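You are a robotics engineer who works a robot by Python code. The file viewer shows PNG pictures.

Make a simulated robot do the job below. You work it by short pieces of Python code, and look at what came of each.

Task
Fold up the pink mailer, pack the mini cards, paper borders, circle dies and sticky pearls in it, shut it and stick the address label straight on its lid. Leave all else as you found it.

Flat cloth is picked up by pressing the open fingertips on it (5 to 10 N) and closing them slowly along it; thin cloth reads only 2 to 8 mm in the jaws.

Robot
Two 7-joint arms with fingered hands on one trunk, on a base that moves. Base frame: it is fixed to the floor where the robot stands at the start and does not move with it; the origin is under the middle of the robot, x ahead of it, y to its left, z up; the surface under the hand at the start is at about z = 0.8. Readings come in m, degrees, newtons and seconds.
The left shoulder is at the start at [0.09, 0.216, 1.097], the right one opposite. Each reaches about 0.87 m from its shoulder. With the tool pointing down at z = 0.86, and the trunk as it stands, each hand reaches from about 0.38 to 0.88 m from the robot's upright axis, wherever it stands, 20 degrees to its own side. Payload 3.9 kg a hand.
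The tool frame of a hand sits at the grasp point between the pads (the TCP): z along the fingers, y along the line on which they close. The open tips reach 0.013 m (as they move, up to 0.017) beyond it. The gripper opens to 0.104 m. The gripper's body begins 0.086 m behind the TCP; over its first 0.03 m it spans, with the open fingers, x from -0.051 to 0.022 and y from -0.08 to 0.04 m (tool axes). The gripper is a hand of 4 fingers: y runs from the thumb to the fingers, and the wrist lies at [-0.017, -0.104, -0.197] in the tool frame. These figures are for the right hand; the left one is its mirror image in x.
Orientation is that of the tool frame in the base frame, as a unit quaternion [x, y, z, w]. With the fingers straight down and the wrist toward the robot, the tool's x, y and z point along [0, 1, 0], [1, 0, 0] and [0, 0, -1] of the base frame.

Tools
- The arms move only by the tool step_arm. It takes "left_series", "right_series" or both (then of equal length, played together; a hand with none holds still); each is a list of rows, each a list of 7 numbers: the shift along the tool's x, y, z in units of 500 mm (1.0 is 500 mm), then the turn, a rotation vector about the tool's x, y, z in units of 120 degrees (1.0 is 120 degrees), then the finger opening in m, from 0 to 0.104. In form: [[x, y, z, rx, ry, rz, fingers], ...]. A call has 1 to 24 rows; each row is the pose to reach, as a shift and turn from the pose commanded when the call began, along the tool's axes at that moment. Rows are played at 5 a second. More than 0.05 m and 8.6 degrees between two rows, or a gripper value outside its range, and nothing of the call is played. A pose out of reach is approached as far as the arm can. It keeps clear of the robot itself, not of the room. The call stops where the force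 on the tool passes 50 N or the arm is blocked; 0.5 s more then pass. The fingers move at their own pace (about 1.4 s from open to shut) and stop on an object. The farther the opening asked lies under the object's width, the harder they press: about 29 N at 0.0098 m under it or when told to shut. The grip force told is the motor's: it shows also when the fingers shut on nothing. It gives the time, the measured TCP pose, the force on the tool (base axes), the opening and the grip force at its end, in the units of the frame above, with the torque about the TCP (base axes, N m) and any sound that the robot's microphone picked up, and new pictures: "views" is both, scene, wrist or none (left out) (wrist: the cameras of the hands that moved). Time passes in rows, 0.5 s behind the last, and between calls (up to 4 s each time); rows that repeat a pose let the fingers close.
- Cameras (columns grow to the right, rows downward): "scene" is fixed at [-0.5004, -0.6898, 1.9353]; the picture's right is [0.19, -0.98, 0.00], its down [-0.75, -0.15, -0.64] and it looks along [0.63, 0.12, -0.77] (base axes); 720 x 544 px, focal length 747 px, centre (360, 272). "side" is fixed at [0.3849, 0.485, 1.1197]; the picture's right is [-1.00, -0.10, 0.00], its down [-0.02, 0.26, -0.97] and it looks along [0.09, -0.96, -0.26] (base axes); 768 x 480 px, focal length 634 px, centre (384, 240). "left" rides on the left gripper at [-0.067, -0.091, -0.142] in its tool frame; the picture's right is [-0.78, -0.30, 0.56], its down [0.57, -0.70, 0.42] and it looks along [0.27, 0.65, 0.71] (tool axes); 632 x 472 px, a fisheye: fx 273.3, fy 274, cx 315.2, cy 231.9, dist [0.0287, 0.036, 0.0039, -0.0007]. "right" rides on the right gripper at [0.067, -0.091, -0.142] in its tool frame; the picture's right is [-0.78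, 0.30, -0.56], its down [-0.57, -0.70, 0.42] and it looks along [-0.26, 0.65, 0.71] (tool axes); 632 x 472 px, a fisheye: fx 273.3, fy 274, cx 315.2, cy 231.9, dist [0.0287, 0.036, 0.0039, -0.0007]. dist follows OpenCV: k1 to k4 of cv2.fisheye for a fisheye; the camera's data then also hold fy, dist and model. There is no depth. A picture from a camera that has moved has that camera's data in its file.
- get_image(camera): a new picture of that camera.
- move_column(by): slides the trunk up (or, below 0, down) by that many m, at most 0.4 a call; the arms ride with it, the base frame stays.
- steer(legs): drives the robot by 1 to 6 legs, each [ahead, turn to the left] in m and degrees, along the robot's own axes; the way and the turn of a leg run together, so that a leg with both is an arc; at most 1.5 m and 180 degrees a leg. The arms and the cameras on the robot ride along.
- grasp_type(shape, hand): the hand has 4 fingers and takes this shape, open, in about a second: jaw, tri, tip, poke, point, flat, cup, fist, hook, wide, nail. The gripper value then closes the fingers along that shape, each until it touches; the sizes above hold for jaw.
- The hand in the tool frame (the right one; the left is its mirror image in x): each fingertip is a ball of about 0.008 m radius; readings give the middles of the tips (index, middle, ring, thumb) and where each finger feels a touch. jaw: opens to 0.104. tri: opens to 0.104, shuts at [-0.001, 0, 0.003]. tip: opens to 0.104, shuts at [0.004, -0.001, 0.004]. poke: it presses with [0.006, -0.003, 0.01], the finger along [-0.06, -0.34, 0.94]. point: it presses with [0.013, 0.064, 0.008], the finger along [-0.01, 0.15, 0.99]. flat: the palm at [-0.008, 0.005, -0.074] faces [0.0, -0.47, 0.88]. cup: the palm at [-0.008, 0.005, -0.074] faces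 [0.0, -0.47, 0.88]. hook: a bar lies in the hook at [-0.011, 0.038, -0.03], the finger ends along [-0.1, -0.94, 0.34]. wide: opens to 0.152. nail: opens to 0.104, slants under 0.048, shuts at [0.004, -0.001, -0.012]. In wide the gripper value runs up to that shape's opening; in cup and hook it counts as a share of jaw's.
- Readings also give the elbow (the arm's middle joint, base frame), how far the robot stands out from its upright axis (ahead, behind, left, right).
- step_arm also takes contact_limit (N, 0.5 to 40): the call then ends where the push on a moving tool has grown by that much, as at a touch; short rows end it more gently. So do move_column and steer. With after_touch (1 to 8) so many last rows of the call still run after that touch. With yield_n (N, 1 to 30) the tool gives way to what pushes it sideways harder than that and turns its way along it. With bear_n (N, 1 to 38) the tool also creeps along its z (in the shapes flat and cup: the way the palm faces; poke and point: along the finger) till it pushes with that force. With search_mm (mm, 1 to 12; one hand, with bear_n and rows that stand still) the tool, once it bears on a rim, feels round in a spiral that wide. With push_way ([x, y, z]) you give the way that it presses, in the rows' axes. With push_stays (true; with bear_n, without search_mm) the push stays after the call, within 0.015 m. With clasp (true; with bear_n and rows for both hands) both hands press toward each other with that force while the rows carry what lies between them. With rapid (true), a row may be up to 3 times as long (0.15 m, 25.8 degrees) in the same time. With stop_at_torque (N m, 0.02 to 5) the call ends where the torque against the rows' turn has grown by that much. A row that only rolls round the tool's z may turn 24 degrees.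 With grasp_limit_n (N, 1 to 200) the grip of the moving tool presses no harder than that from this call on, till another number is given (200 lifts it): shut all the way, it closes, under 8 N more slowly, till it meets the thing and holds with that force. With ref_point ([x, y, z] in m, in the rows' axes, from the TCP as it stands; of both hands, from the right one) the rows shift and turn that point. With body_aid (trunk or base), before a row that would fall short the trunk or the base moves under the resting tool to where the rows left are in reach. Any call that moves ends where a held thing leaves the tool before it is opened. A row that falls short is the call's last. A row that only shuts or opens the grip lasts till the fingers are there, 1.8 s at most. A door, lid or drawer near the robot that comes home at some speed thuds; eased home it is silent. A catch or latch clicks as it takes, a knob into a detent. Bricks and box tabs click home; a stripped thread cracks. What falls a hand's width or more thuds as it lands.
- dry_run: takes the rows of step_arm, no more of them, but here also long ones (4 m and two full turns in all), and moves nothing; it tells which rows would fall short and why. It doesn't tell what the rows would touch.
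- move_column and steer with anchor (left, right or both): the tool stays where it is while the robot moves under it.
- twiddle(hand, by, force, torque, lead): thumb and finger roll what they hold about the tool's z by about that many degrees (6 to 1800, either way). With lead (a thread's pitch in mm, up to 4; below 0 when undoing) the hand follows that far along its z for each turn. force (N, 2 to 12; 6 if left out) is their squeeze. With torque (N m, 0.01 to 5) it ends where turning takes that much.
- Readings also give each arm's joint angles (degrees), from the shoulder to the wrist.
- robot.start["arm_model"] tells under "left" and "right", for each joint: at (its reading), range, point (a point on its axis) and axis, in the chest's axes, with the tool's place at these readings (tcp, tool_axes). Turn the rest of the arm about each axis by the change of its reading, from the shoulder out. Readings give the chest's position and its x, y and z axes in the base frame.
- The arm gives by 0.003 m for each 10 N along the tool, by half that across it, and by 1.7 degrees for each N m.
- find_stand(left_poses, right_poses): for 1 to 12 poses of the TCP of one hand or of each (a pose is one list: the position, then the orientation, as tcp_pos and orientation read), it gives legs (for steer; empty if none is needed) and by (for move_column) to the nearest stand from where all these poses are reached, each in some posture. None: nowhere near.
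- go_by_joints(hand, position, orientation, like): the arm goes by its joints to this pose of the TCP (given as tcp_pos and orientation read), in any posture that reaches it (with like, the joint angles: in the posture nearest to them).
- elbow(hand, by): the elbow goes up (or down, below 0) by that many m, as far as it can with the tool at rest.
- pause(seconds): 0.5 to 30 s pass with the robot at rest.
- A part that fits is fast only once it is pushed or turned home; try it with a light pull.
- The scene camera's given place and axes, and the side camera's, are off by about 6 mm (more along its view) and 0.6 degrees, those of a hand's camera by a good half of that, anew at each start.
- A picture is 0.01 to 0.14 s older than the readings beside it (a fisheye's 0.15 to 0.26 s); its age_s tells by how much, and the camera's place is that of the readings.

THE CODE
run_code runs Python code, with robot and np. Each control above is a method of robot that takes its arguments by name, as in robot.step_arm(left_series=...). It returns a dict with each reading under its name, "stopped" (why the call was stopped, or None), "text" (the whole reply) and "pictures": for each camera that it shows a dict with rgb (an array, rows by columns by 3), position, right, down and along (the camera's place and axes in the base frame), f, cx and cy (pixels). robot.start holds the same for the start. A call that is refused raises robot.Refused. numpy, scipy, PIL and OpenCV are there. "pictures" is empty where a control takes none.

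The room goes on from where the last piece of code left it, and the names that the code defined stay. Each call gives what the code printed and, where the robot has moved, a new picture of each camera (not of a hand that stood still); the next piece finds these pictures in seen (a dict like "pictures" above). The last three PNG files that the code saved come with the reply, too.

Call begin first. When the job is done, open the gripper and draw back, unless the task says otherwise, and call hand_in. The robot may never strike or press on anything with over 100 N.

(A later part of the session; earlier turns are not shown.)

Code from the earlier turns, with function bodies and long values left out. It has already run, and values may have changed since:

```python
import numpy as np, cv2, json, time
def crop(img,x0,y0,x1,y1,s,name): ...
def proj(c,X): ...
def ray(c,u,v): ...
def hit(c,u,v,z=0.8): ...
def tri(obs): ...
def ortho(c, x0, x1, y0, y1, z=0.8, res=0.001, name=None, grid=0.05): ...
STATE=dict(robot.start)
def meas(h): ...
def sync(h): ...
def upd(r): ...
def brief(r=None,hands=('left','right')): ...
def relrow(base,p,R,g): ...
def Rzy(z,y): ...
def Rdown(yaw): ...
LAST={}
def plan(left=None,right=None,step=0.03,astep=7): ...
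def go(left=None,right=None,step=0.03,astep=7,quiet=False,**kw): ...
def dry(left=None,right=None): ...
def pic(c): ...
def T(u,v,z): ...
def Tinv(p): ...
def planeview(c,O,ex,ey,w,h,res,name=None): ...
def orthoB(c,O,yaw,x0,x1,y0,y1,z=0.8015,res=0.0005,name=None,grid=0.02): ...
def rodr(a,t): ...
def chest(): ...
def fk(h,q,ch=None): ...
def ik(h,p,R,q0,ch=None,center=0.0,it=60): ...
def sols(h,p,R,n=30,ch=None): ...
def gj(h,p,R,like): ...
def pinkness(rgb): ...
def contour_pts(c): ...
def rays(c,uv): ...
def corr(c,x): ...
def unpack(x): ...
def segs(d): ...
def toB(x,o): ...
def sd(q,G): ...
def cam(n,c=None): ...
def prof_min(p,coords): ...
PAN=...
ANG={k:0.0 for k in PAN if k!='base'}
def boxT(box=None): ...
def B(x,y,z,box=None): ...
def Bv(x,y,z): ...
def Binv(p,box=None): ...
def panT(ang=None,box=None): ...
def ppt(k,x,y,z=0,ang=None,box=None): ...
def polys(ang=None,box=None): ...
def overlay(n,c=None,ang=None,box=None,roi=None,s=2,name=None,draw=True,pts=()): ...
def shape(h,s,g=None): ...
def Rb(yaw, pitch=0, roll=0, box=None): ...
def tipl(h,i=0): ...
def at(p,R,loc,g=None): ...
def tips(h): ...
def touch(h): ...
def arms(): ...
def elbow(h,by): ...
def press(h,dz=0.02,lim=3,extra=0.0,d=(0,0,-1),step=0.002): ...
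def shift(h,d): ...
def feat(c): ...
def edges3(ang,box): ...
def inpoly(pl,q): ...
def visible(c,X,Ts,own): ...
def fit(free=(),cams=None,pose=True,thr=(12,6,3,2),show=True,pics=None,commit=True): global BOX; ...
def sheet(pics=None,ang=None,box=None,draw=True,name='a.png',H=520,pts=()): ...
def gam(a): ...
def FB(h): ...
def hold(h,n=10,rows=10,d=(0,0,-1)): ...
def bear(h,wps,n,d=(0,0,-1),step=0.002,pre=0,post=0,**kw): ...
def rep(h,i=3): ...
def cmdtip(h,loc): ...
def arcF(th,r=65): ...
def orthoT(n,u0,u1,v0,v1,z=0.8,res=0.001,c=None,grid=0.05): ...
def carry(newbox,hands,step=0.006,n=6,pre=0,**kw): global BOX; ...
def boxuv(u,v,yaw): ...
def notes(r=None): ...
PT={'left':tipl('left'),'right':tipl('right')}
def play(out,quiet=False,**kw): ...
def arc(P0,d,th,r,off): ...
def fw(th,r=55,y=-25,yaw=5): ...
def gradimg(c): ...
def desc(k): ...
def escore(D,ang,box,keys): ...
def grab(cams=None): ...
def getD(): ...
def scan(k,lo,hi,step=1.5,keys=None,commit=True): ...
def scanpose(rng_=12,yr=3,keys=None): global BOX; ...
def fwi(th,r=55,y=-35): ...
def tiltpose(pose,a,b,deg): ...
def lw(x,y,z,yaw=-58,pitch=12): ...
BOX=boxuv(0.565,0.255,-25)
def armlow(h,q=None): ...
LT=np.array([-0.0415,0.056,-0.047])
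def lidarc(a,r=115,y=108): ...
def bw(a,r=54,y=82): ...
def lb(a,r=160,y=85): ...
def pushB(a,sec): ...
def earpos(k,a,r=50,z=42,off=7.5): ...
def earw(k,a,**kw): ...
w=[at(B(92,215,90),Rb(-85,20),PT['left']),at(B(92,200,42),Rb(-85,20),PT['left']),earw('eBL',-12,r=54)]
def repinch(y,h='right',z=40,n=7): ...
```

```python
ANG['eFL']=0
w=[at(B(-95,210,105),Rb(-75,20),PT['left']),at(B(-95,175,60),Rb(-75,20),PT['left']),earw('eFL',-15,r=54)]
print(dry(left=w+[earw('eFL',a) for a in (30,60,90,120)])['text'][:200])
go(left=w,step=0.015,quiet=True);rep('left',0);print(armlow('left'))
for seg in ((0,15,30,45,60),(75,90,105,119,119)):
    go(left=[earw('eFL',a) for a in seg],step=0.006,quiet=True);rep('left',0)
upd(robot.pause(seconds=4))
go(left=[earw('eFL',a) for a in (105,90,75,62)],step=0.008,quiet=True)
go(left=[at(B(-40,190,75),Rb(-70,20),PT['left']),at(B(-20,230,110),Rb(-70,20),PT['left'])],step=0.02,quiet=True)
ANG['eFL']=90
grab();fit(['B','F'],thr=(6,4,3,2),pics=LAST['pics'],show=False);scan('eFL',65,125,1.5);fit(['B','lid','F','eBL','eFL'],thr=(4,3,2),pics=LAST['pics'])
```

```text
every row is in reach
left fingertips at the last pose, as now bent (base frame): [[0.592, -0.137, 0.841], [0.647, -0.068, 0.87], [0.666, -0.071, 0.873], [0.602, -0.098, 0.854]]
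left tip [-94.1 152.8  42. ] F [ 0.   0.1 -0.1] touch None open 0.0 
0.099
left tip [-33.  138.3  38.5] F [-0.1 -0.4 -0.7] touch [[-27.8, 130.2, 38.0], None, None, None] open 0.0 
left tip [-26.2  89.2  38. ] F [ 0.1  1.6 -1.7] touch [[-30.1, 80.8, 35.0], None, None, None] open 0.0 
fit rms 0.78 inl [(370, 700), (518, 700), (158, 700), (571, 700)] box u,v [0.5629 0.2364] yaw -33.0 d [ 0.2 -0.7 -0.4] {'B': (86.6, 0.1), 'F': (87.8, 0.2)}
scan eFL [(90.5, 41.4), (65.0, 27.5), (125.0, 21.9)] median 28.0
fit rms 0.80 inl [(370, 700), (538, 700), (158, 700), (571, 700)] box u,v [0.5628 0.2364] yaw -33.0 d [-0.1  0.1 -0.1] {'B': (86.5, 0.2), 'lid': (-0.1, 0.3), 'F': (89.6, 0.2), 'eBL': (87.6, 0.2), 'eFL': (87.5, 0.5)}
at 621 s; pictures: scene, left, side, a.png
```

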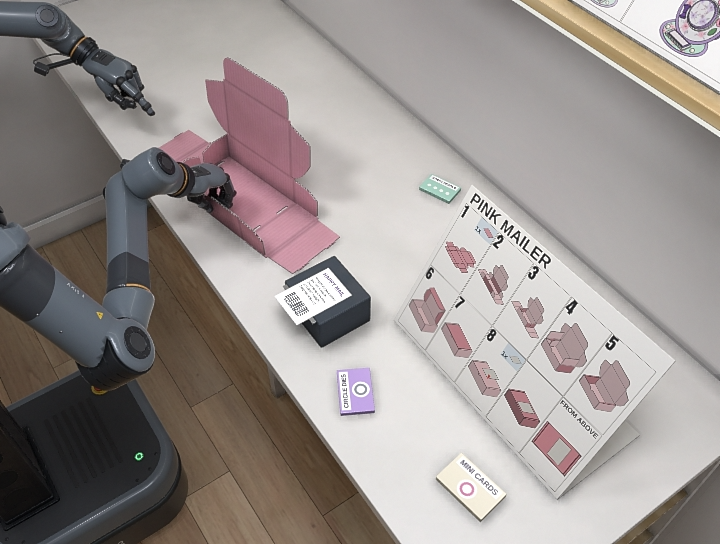

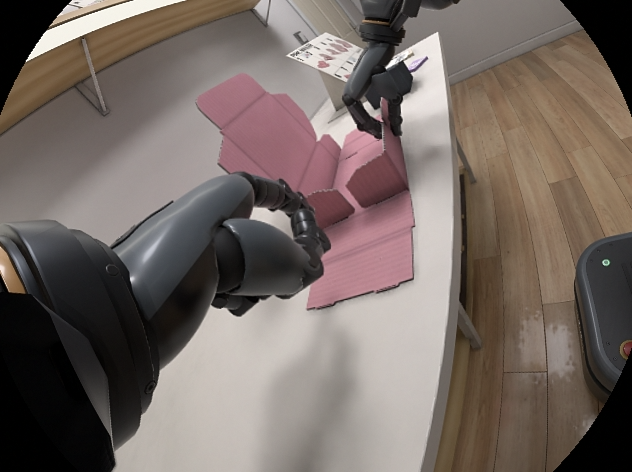

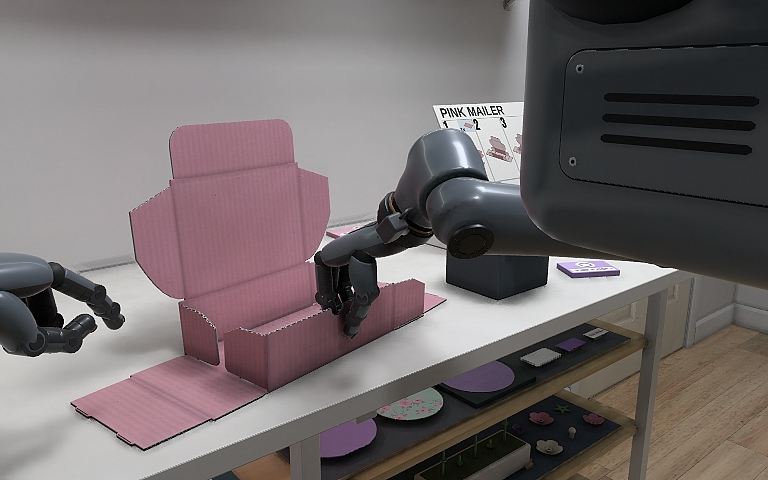

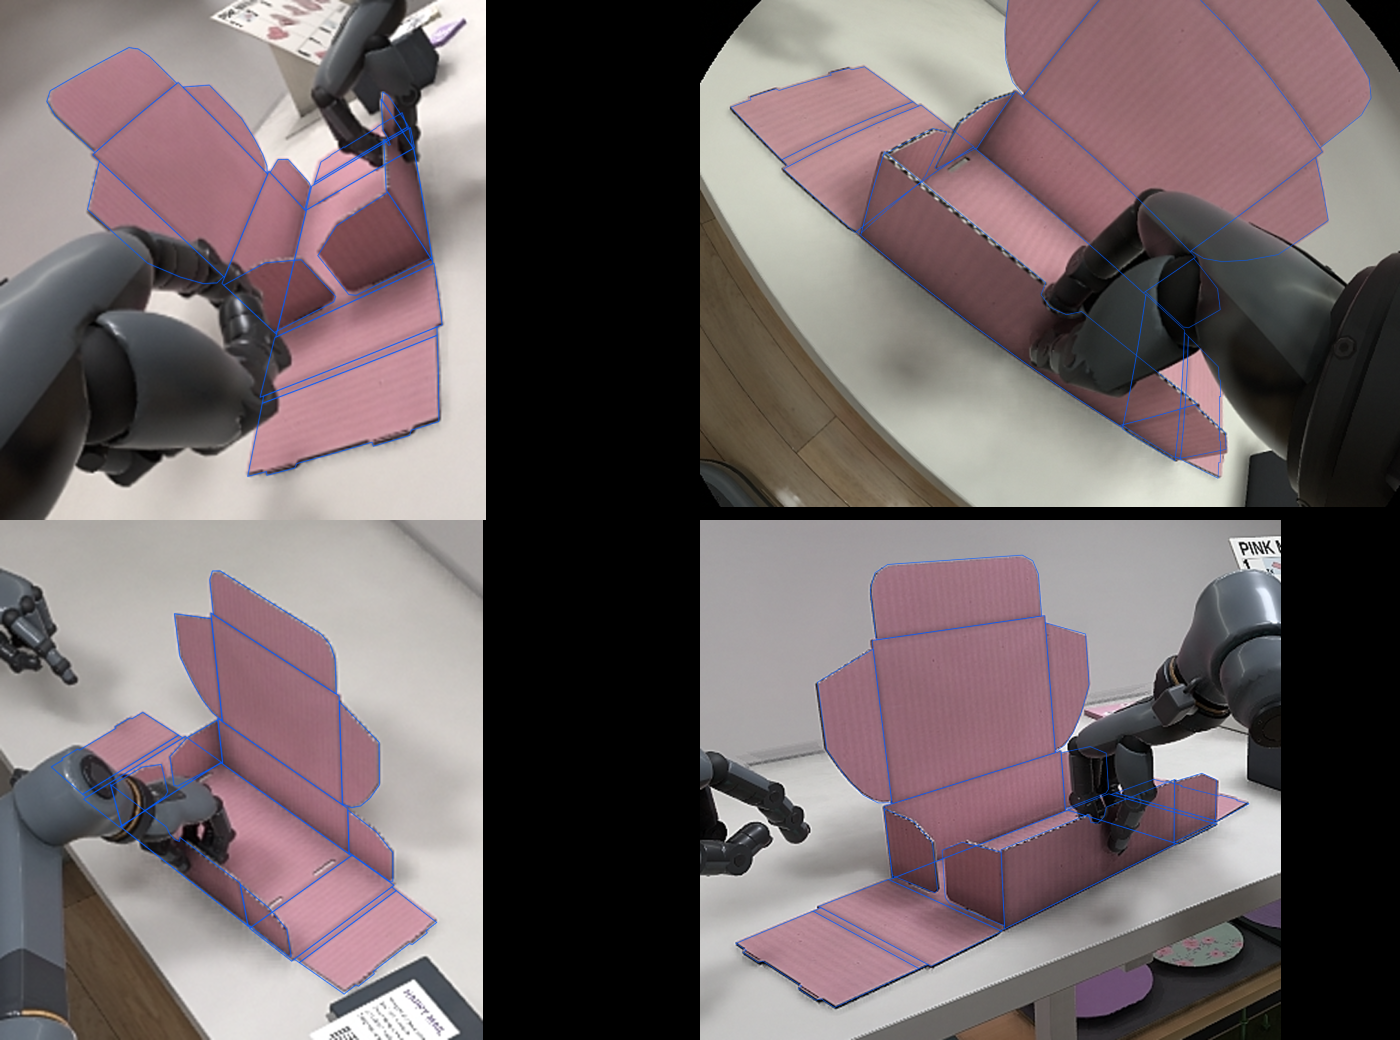

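```python
shape('left','nail',0.055);go(left=[(None,None,0.055)]*2,quiet=True);THL=tipl('left',3);print(THL)
def sth(x,y,z,s=1,pitch=25,loc=None): return at(B(x,s*y,z),Rb(-s*85,pitch),THL if loc is None else loc)
w=[sth(-35,290,80),sth(-35,272,13)]
print(dry(left=w+[sth(-35,232,13),sth(-35,190,90),sth(-35,100,118)])['text'][:200])
go(left=w,step=0.015,quiet=True);rep('left');print(armlow('left'))
go(right=shift('right',[0,0,0.003]),quiet=True)
FLAT0=meas('right')
go(right=[tiltpose(FLAT0,(72,-100,0),(72,100,0),d) for d in (5,10,15)],step=0.006);print(tips('right'))
crop(pic('side')['rgb'],0,200,460,480,2.8,'a.png')
```

```text
left nail [[-0.0097, 0.0347, -0.007], [0.0115, -0.0039, -0.0447], [0.0298, -0.0073, -0.0539], [-0.0007, -0.0363, -0.0084]] 0.0549
[-0.0006 -0.0357 -0.0091]
every row is in reach
left fingertips at the last pose, as now bent (base frame): [[0.555, -0.174, 0.945], [0.597, -0.139, 0.964], [0.617, -0.142, 0.971], [0.593, -0.121, 0.918]]
left tip [-34.1 271.   13. ] F [ 0.7 -0.1  0.1] touch None open 0.0547 
0.083
right p [ 0.5126 -0.2064  0.8703] F [0.7, 0.0, -0.2] T [0.0, -0.01, 0.02] open 0.0001 gf 22.0
[[-51.2  -7.9  65.6]
 [-51.  -26.2  64.5]
 [-49.7 -45.1  70.3]
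 [-64.2 -16.1  69. ]]
at 629 s; pictures: scene, right, left, side, a.png
```

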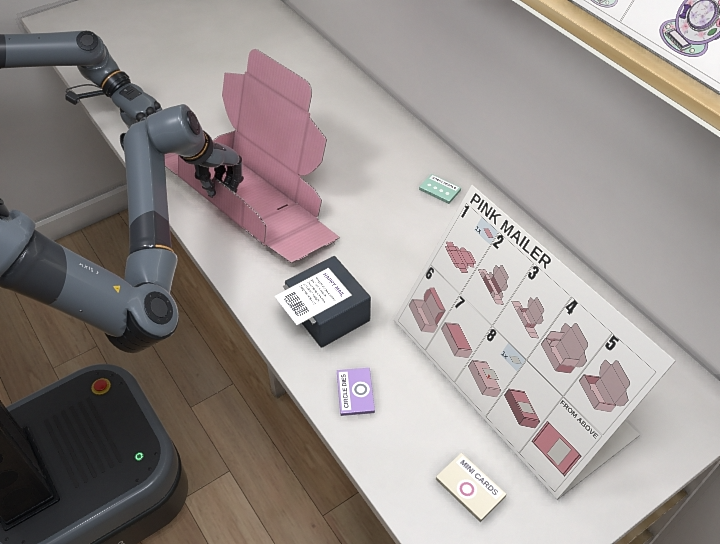

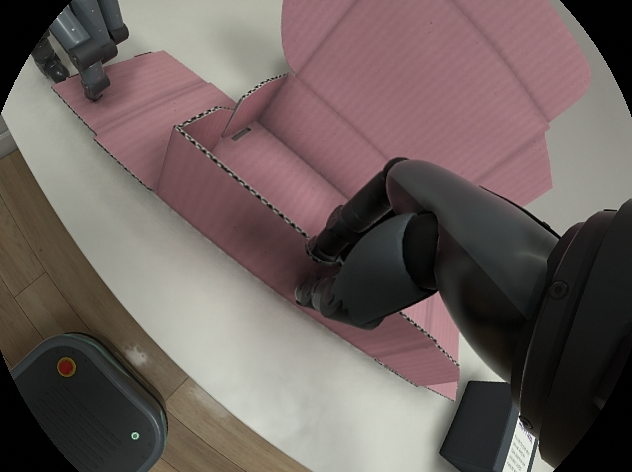

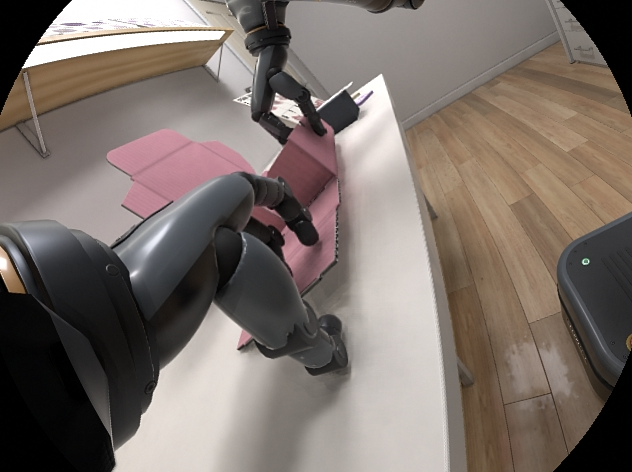

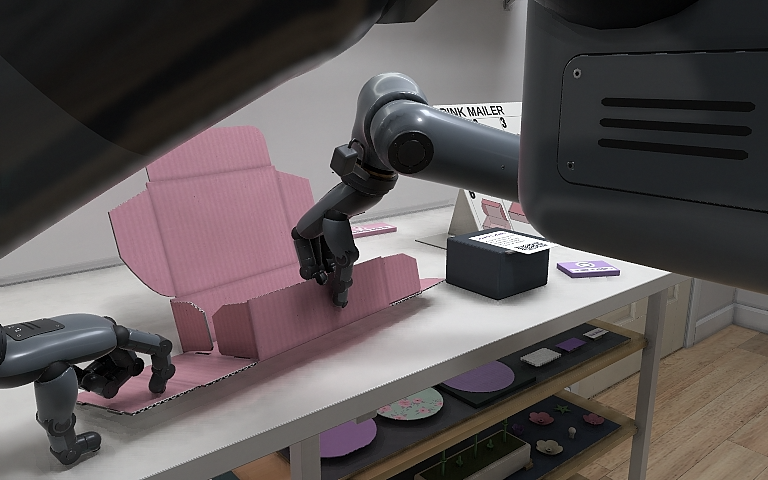

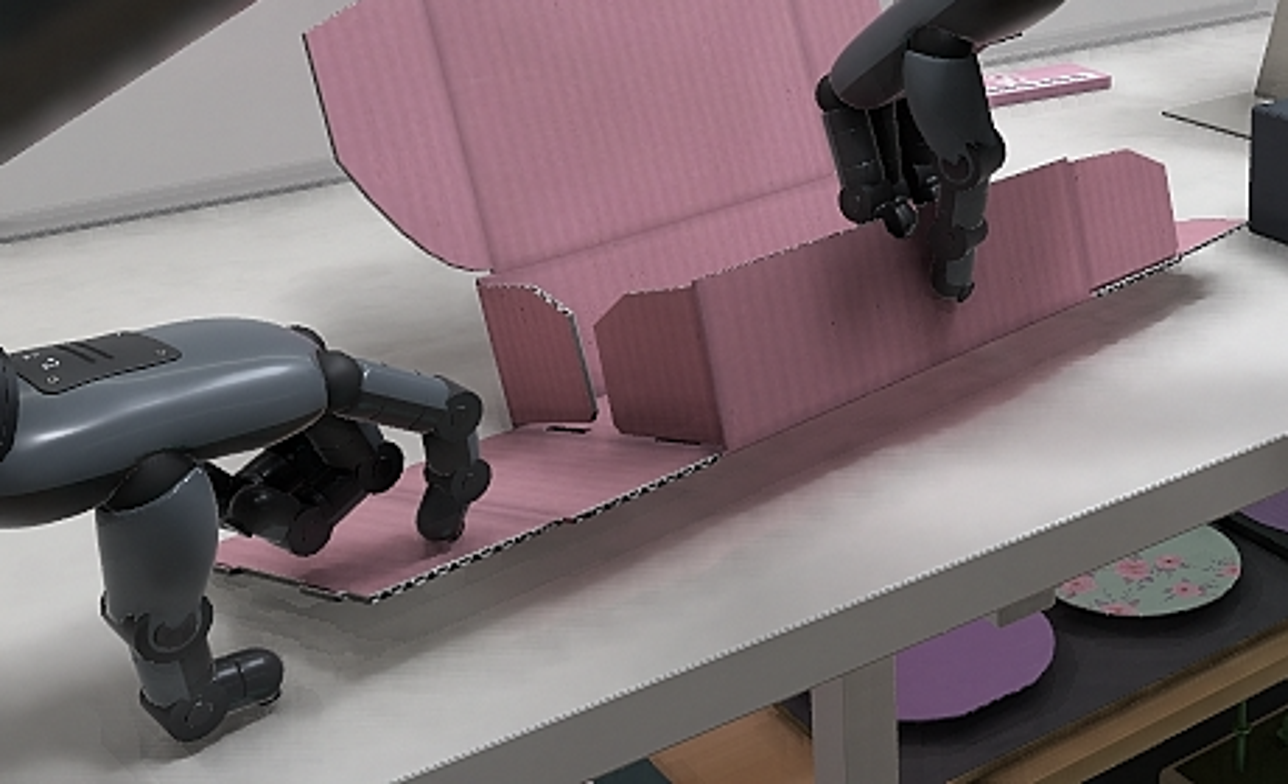

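```python
go(left=sth(-36,231,12.5),step=0.008,quiet=True);rep('left')
go(right=[tiltpose(FLAT0,(72,-100,0),(72,100,0),d) for d in (10,5,0)],step=0.006,quiet=True);rep('left')
hold('right',10)
def sarc(a,r=121,s=1,x=-34,**kw):
    q=arc((x,108.6,1),(0,1),a,r,9.5);return sth(q[0],q[1],q[2],s,**kw)
go(left=[sarc(a) for a in (12,20,30,40,50)],step=0.008,quiet=True);rep('left')
ANG.update(SL=40,rL=10,IL=10)
grab();fit(['B','F'],thr=(6,4,3,2),pics=LAST['pics'],show=False);scan('SL',20,60,1,keys=['SL']);scan('rL',0,40,1);fit(['SL','rL','eBL','eFL','B','F'],thr=(4,3,2),pics=LAST['pics'])
```

```text
left tip [-35.7 233.4  12.3] F [-0.8  0.2  0. ] touch [None, None, None, [-35.6, 247.1, 27.1]] open 0.0546 
left tip [-35.5 231.7  13.1] F [ 0.  -0.8  0. ] touch [None, None, None, [-35.8, 230.9, 21.1]] open 0.0546 
hold right [-0.1 -1.3 10.3] [-65.2  -6.6  35.1] [[-70.1, -5.5, 34.2], [-70.4, -25.7, 35.8], [-71.1, -43.9, 38.9], [-72.7, -14.9, 35.1]] None
left tip [-30.4 191.6  89.5] F [ 0.1  0.3 -1.1] touch [None, None, None, [-31.8, 186.4, 93.2]] open 0.0546 
fit rms 0.87 inl [(188, 700), (448, 700), (173, 700), (425, 700)] box u,v [0.5658 0.2348] yaw -34.9 d [ 1.1 -3.3 -1.8] {'B': (85.9, 0.1), 'F': (85.5, 0.2)}
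scan SL [(44.0, 39.0), (54.0, 34.0), (30.0, 25.5)] median 31.3
scan rL [(3.0, 71.6), (31.0, 44.9), (40.0, 44.7)] median 47.6
fit rms 0.87 inl [(218, 700), (500, 700), (173, 700), (428, 700)] box u,v [0.5644 0.2344] yaw -34.6 d [-1.2  0.7  0.3] {'SL': (43.1, 0.3), 'rL': (5.9, 0.6), 'eBL': (87.7, 0.2), 'eFL': (90.2, 0.5), 'B': (85.5, 0.1), 'F': (86.0, 0.2)}
at 638 s; pictures: scene, right, left, side, a.png
```

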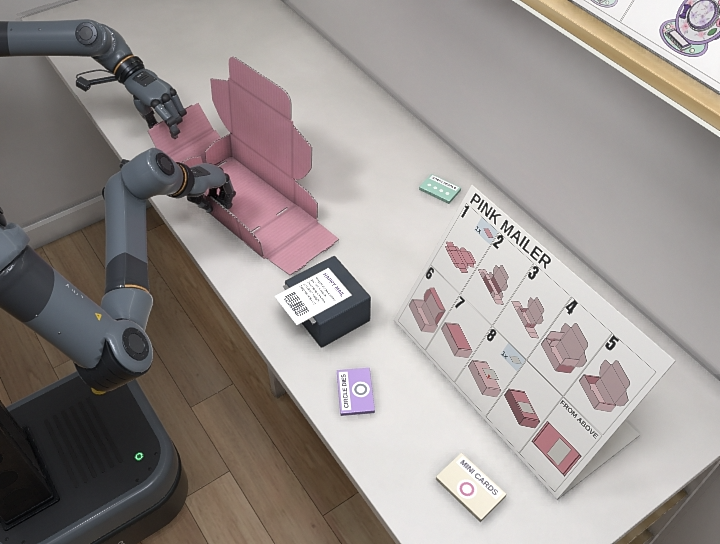

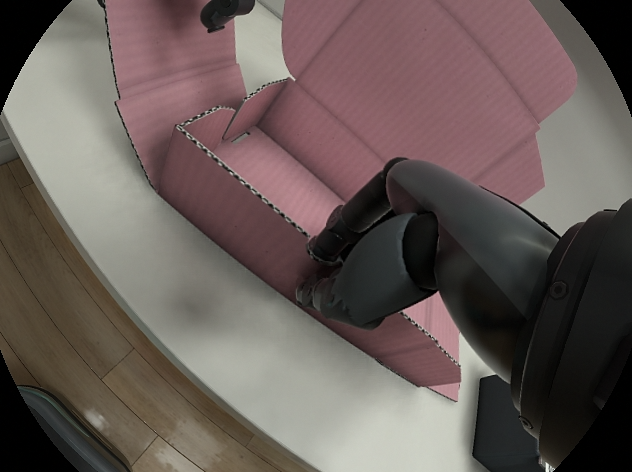

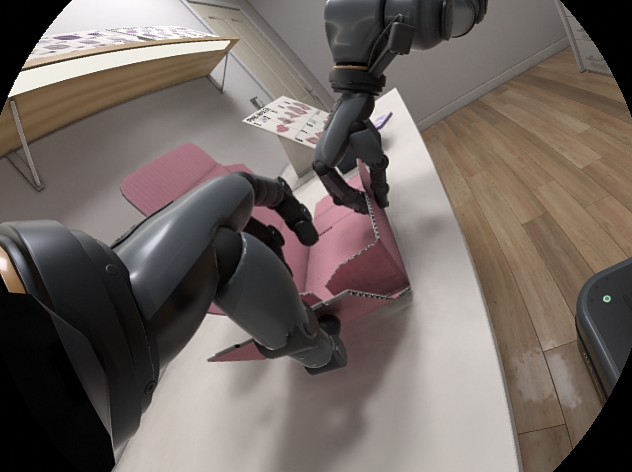

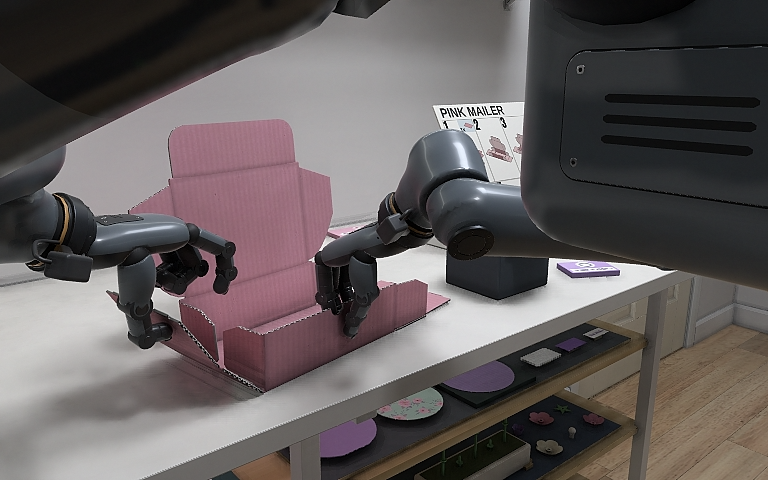

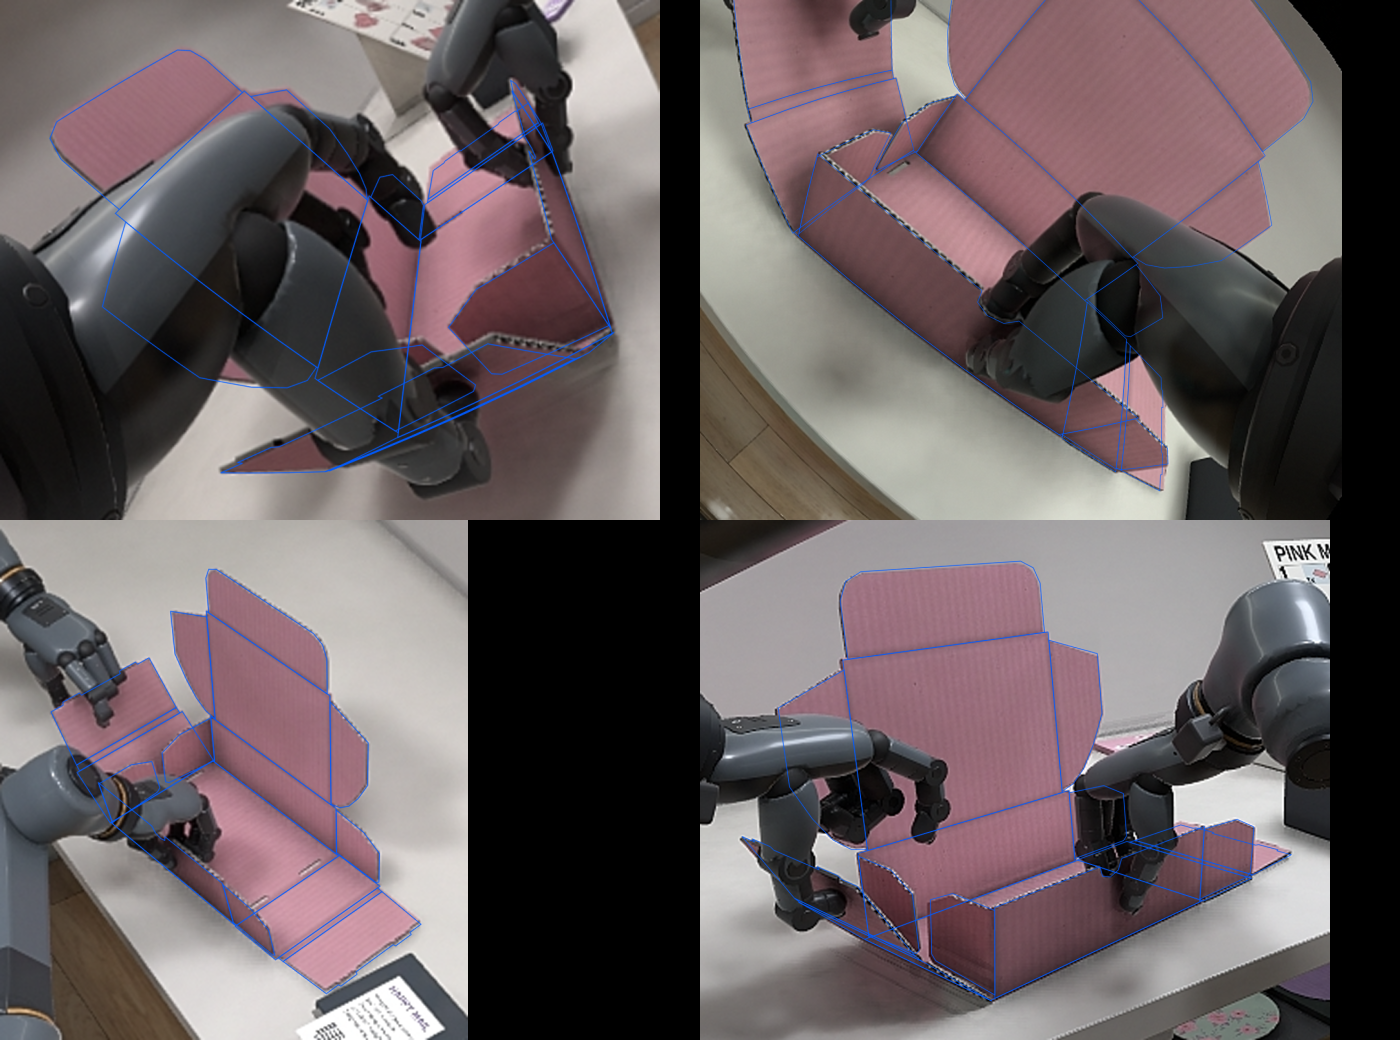

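```python
go(left=[sarc(a,x=x_) for a,x_ in ((60,-30),(72,-22),(85,-14),(95,-8))],step=0.008,quiet=True);rep('left')
def iarc(a,r=52,off=9.5,x=-8,c=(107,68)):
    return arc((x,c[0],c[1]),(0,1),a,r,off)
go(left=[sth(*iarc(a)) for a in (108,118,125)],step=0.006,quiet=True);rep('left');rep('right')
upd(robot.pause(seconds=5))
ANG.update(SL=90,rL=18,IL=16)
grab();fit(['B','F'],thr=(6,4,3,2),pics=LAST['pics'],show=False);scan('SL',70,105,1,keys=['SL']);scan('rL',0,50,1);fit(['SL','rL','B','F'],thr=(4,3,2),pics=LAST['pics'])
```

```text
left tip [ -8.6 109.6 123.2] F [-0.5  1.   0. ] touch [None, None, None, [-12.5, 102.1, 114.7]] open 0.0546 
left tip [ -7.   86.6 115.7] F [0.1 3.  0.6] touch [None, None, None, [-12.1, 80.2, 107.3]] open 0.0545 
right tip [-79.7 -15.   35.8] F [ 0.2 -1.4 10.1] touch [[-71.1, -5.6, 34.5], [-70.5, -24.5, 35.1], [-70.9, -43.2, 39.3], [-73.9, -15.7, 34.8]] open 0.0001 
fit rms 0.91 inl [(248, 700), (361, 700), (114, 700), (432, 700)] box u,v [0.5649 0.2345] yaw -34.6 d [ 0.4 -0.3  0. ] {'B': (85.6, 0.1), 'F': (86.7, 0.2)}
scan SL [(90.0, 64.3), (102.0, 46.5), (70.0, 41.7)] median 43.1
scan rL [(22.0, 112.6), (35.0, 88.2), (49.0, 82.5)] median 82.8
fit rms 0.93 inl [(243, 700), (374, 700), (119, 700), (457, 700)] box u,v [0.5642 0.2347] yaw -34.4 d [-0.4  0.6  0.1] {'SL': (89.2, 0.2), 'rL': (23.2, 0.3), 'B': (85.6, 0.1), 'F': (87.2, 0.2)}
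at 648 s; pictures: scene, left, side, a.png
```

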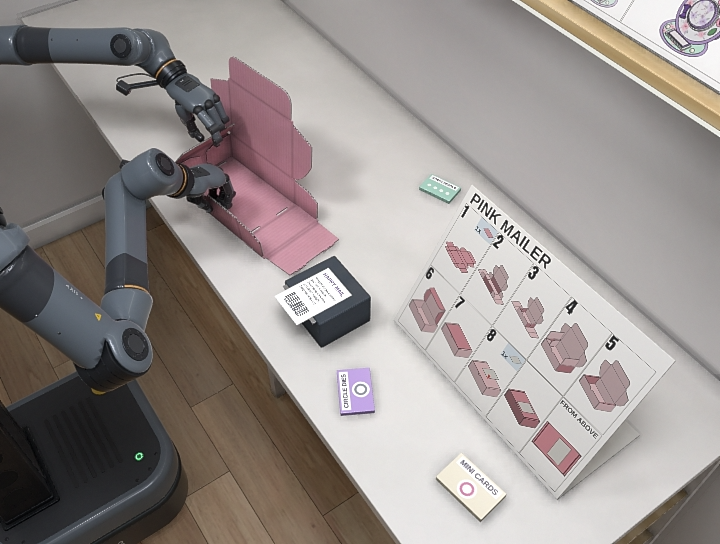

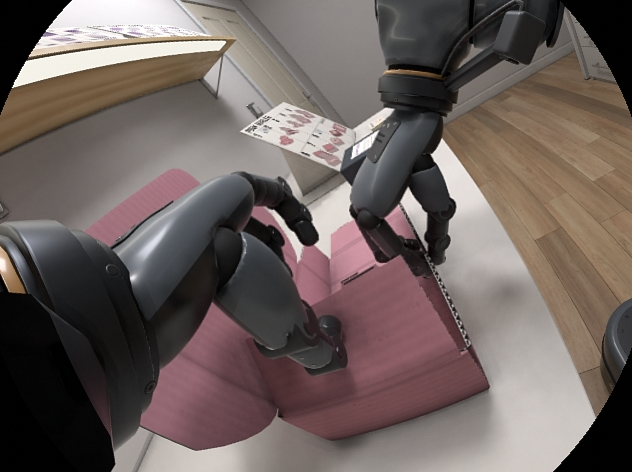

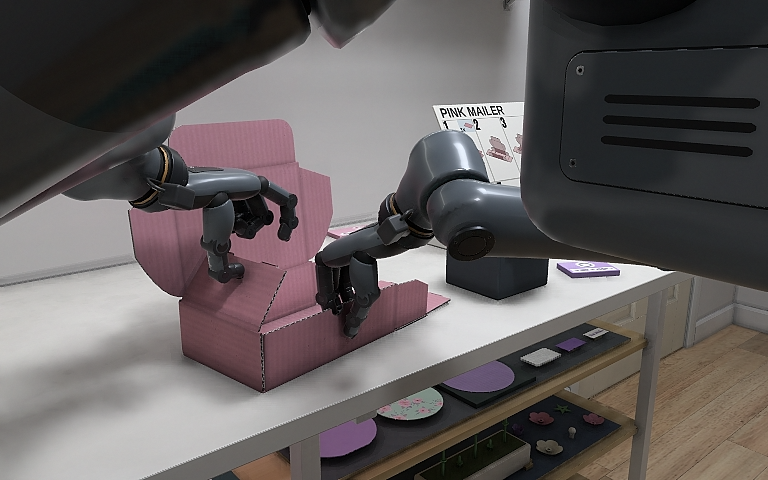

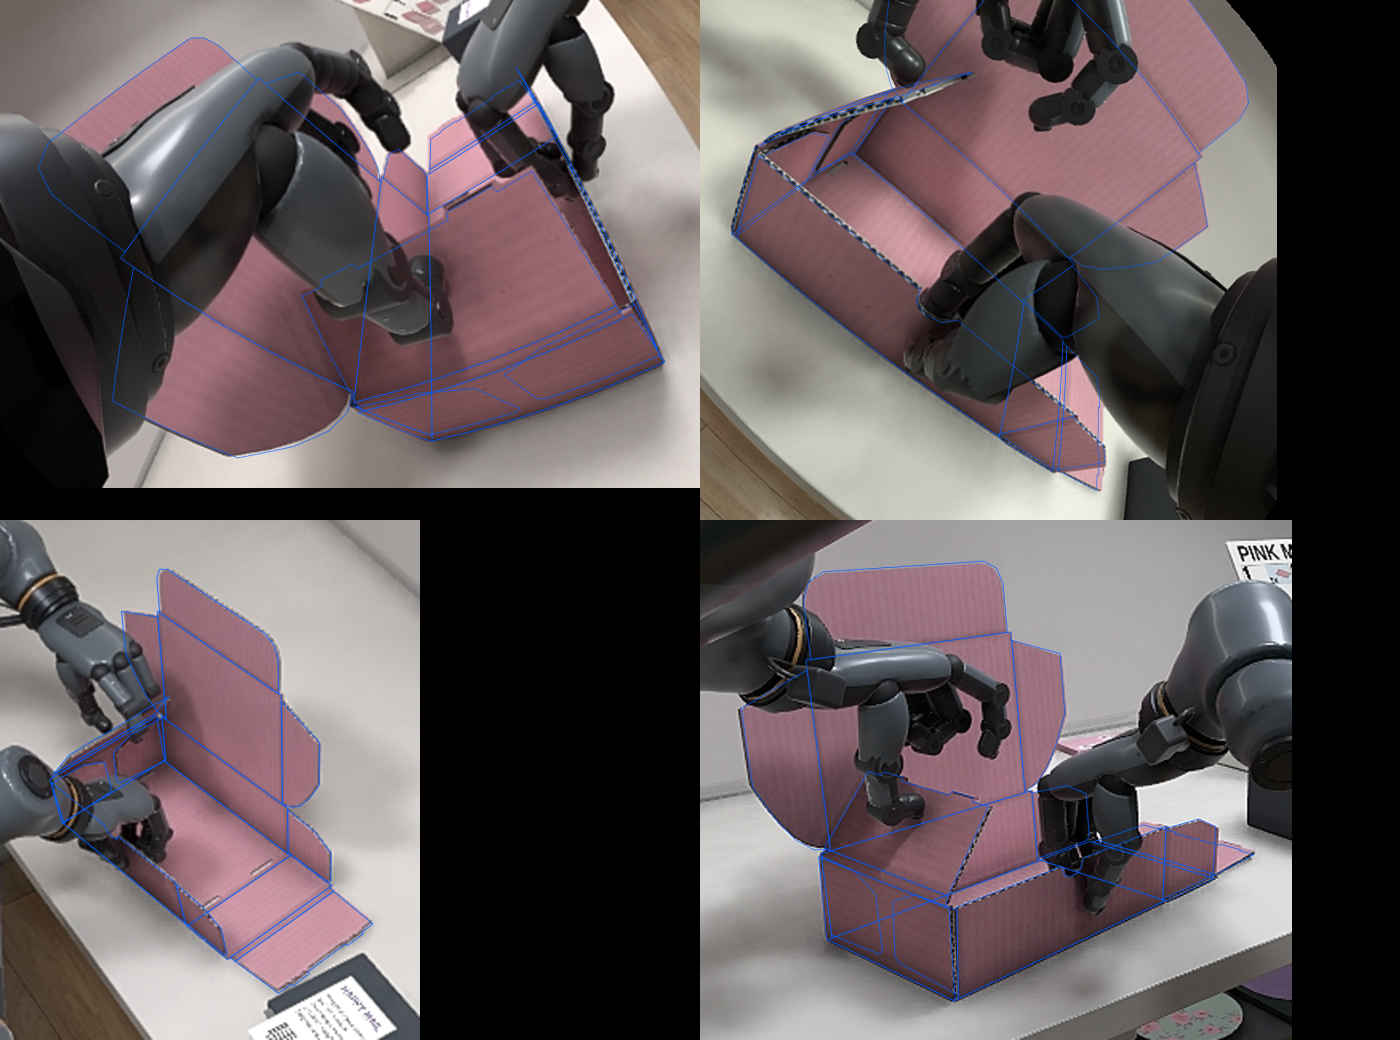

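```python
go(left=[sth(*iarc(112))]+[sarc(a,x=-8) for a in (92,80,68,56)],step=0.01,quiet=True);rep('left')
go(left=[sth(-8,205,105),sth(-8,225,165),sth(-12,270,170)],step=0.015,quiet=True)
shape('left','jaw',0.054);go(left=[(None,None,0.054)]*2,quiet=True);print(STATE['left_fingertips'])
ANG.update(SL=64,rL=3,IL=2)
grab();scan('SL',40,90,1);fit(['SL','rL','B','F','eBL','eFL'],thr=(4,3,2),pics=LAST['pics'])
```

```text
left tip [ -7.8 185.6  98. ] F [0.5 1.7 3. ] touch [None, [6.4, 152.6, 128.0], None, None] open 0.0546 
left jaw [[-0.0106, 0.0343, 0.004], [0.0121, 0.0357, 0.0039], [0.033, 0.035, 0.0007], [0.0004, -0.0347, 0.0033]] 0.0531
[[-0.0106, 0.0343, 0.004], [0.0121, 0.0357, 0.0039], [0.033, 0.035, 0.0007], [-0.0001, -0.036, 0.0028]]
scan SL [(67.0, 113.4), (48.0, 85.3), (90.0, 75.1)] median 70.2
fit rms 0.87 inl [(186, 700), (440, 700), (187, 700), (470, 700)] box u,v [0.5646 0.2346] yaw -34.7 d [ 0.2 -0.4 -0.3] {'SL': (61.9, 0.2), 'rL': (15.9, 0.5), 'B': (85.4, 0.1), 'F': (86.5, 0.2), 'eBL': (86.5, 0.2), 'eFL': (87.0, 0.6)}
at 657 s; pictures: scene, left, side, a.png
```

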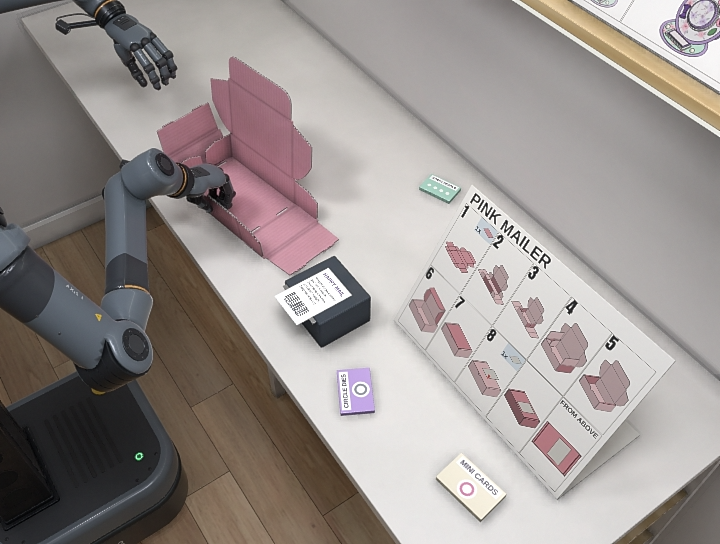

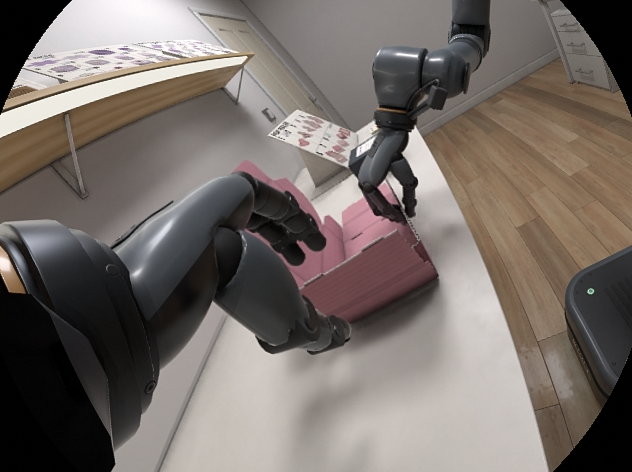

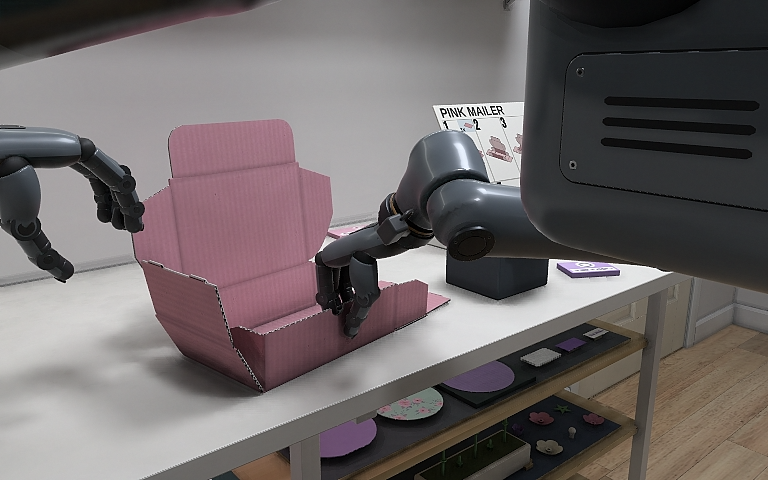

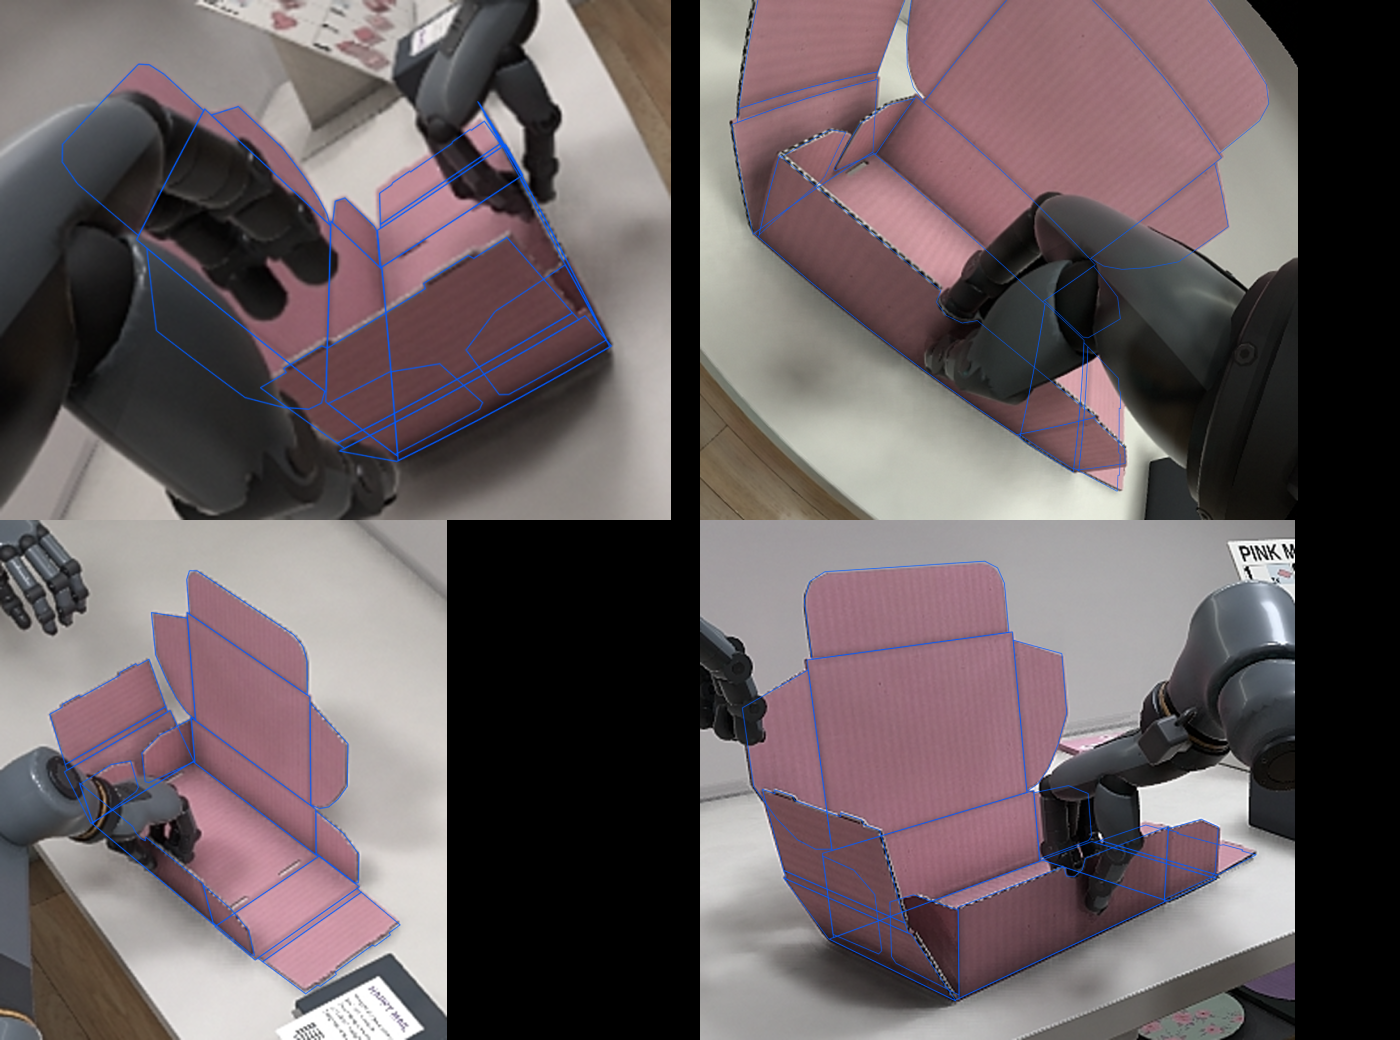

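```python
import inspect
print(BOX,ANG)
brief()
```

```text
[np.float64(0.5678845386399216), np.float64(-0.2265765006492405), np.float64(-34.681137971080815)] {'F': 86.50869224584936, 'B': 85.37024199045392, 'lid': -0.10866305875578064, 'tuck': 0.0, 'eFL': 87.02483807154908, 'eBL': 86.54084976164519, 'SL': 61.85809518647076, 'rL': 15.879865762938891, 'IL': 2, 'wL': 6.741432729274166, 'eFR': 0, 'eBR': 0.0, 'SR': 0.0, 'rR': 0.0, 'IR': 0.0, 'wR': 0.0}
left p [ 0.6909 -0.0275  0.9774] F [-0.2, -0.4, -1.3] T [0.0, 0.01, 0.02] open 0.0533 gf 0.0
right p [ 0.4988 -0.1967  0.8377] F [0.1, 0.1, 9.3] T [-0.02, -0.01, -0.01] open 0.0001 gf 22.2
at 657 s; pictures: none, as the robot has not moved
```

```python
print(PAN)
grab();sheet(LAST['pics'],{},BOX)
```

```text
{'base': (None, None, None, [(-72, -108.6), (72, -108.6), (72, 108.6), (-72, 108.6)]), 'F': ('base', (-72, 0), (-1, 0), [(-72, -105), (-137, -105), (-137, -11), (-129, -8), (-126, 0), (-129, 8), (-137, 11), (-137, 105), (-72, 105)]), 'B': ('base', (72, 0), (1, 0), [(72, -105), (137, -105), (137, 105), (72, 105)]), 'lid': ('B', (137, 0), (1, 0), [(137, -97), (277, -97), (277, 97), (137, 97)]), 'tuck': ('lid', (277, 0), (1, 0), [(277, -93), (318, -93), (331, -87), (337, -74), (337, 74), (331, 87), (318, 93), (277, 93)]), 'eFL': ('F', (0, 105), (0, 1), [(-74.5, 105), (-74.5, 168), (-78, 172.5), (-119, 172.5), (-132, 148), (-135, 105)]), 'eBL': ('B', (0, 105), (0, 1), [(74.5, 105), (74.5, 168), (78, 172.5), (119, 172.5), (132, 148), (135, 105)]), 'SL': ('base', (0, 108.6), (0, 1), [(-73, 108.6), (-73, 173.4), (73, 173.4), (73, 108.6)]), 'rL': ('SL', (0, 173.4), (0, 1), [(-69.5, 173.4), (-69, 180.6), (69, 180.6), (69.5, 173.4)]), 'IL': ('rL', (0, 180.6), (0, 1), [(-69, 180.6), (-66, 243.5), (-50, 243.5), (-49, 246.5), (-27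, 246.5), (-26, 243.5), (26, 243.5), (27, 246.5), (49, 246.5), (50, 243.5), (66, 243.5), (69, 180.6)]), 'wL': ('lid', (0, 97), (0, 1), [(138, 97), (142, 111), (153, 125), (172, 139), (198, 153), (252, 153), (270, 97)]), 'eFR': ('F', (0, -105), (0, -1), [(-74.5, -105), (-74.5, -168), (-78, -172.5), (-119, -172.5), (-132, -148), (-135, -105)]), 'eBR': ('B', (0, -105), (0, -1), [(74.5, -105), (74.5, -168), (78, -172.5), (119, -172.5), (132, -148), (135, -105)]), 'SR': ('base', (0, -108.6), (0, -1), [(-73, -108.6), (-73, -173.4), (73, -173.4), (73, -108.6)]), 'rR': ('SR', (0, -173.4), (0, -1), [(-69.5, -173.4), (-69, -180.6), (69, -180.6), (69.5, -173.4)]), 'IR': ('rR', (0, -180.6), (0, -1), [(-69, -180.6), (-66, -243.5), (-50, -243.5), (-49, -246.5), (-27, -246.5), (-26, -243.5), (26, -243.5), (27, -246.5), (49, -246.5), (50, -243.5), (66, -243.5), (69, -180.6)]), 'wR': ('lid', (0, -97), (0, -1), [(138, -97), (142, -111), (153, -125), (172, -139), (198, -153), (252, -153), (270, -97)])}
at 657 s; pictures: a.png
```

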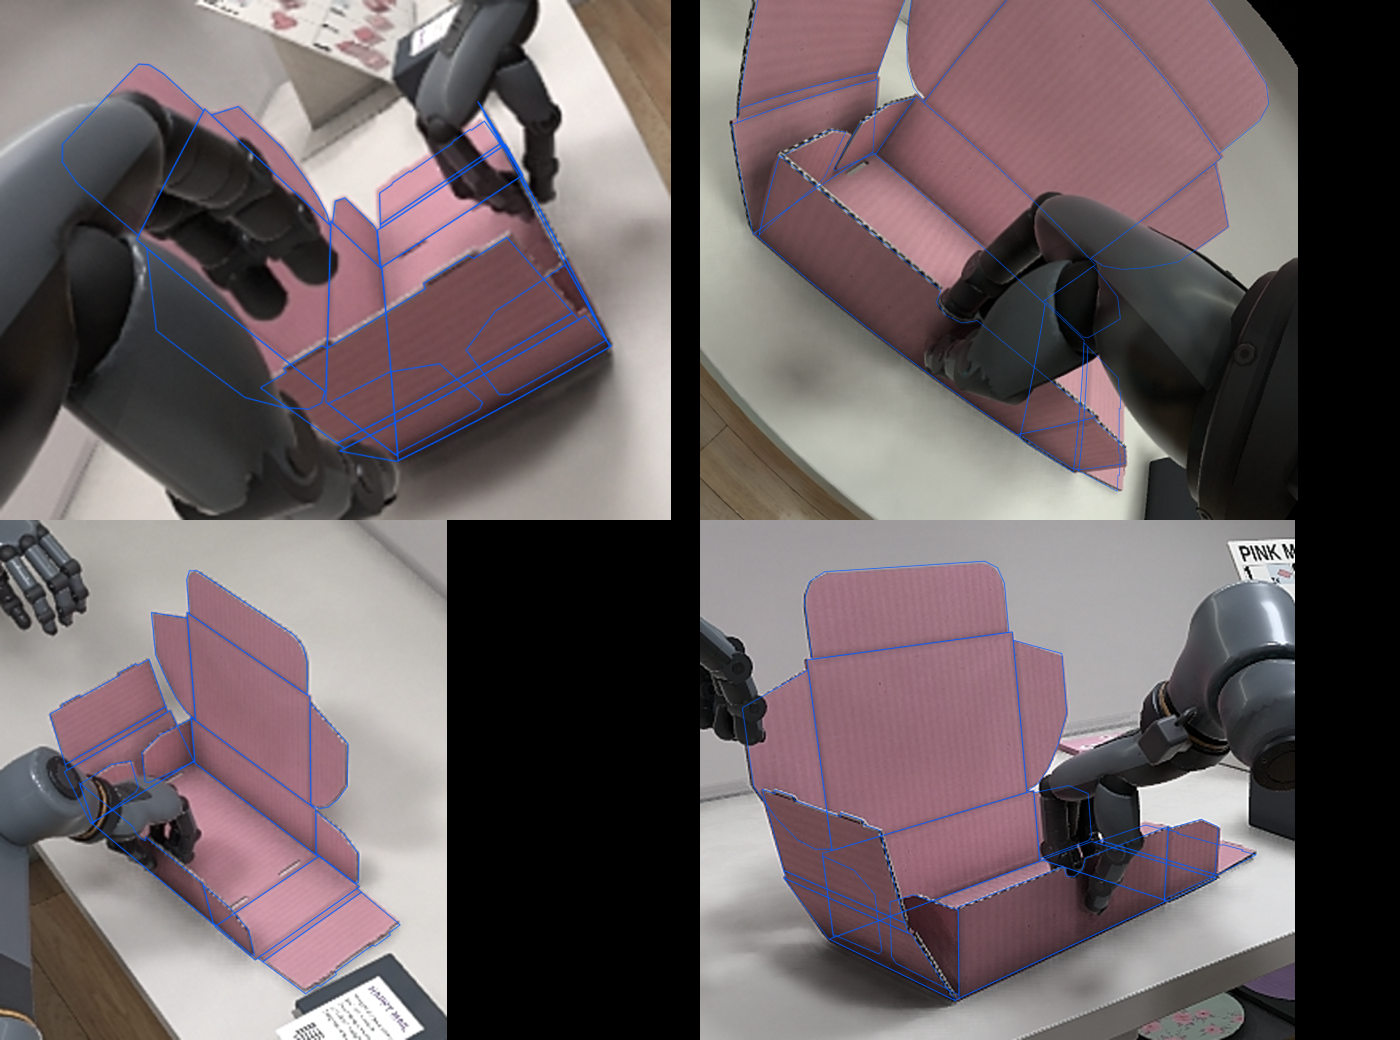

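```python
def fpose(Fy,Fz,pitch,g,s=1,x=0):
    # middle fingertip at (x, s*Fy, Fz); jaw shape
    loc=np.array([s*0.0118,g/2+0.009,0.004])
    return at(B(x,s*Fy,Fz),Rb(-s*90,pitch),loc,g)
def ftp(F,Tt,s=1,x=0):
    d=np.array(F,float)-np.array(Tt,float);g=np.linalg.norm(d)/1000-0.0185;pitch=np.degrees(np.arctan2(d[1],-d[0]))
    return fpose(F[0],F[1],pitch,max(g,0),s,x)
W=[fpose(185,135,20,0.054),fpose(172,108,20,0.054)]
for a in (65,72,80,88,94,100):
    q=arc((0,108.6,1),(0,1),a,118,8);W.append(fpose(q[1],q[2],20,0.054));print(a,q.round(1))
print(dry(left=W)['text'])
```

```text
65 [  0.  165.7 104.6]
72 [  0.  152.7 110.8]
80 [  0.  137.  115.8]
88 [  0.  120.7 118.6]
94 [  0.  108.3 119.3]
100 [  0.   96.  118.6]
every row is in reach
left fingertips at the last pose, as now bent (base frame): [[0.608, -0.135, 0.917], [0.624, -0.147, 0.918], [0.643, -0.159, 0.921], [0.654, -0.086, 0.894]]
at 657 s; pictures: scene, side
```

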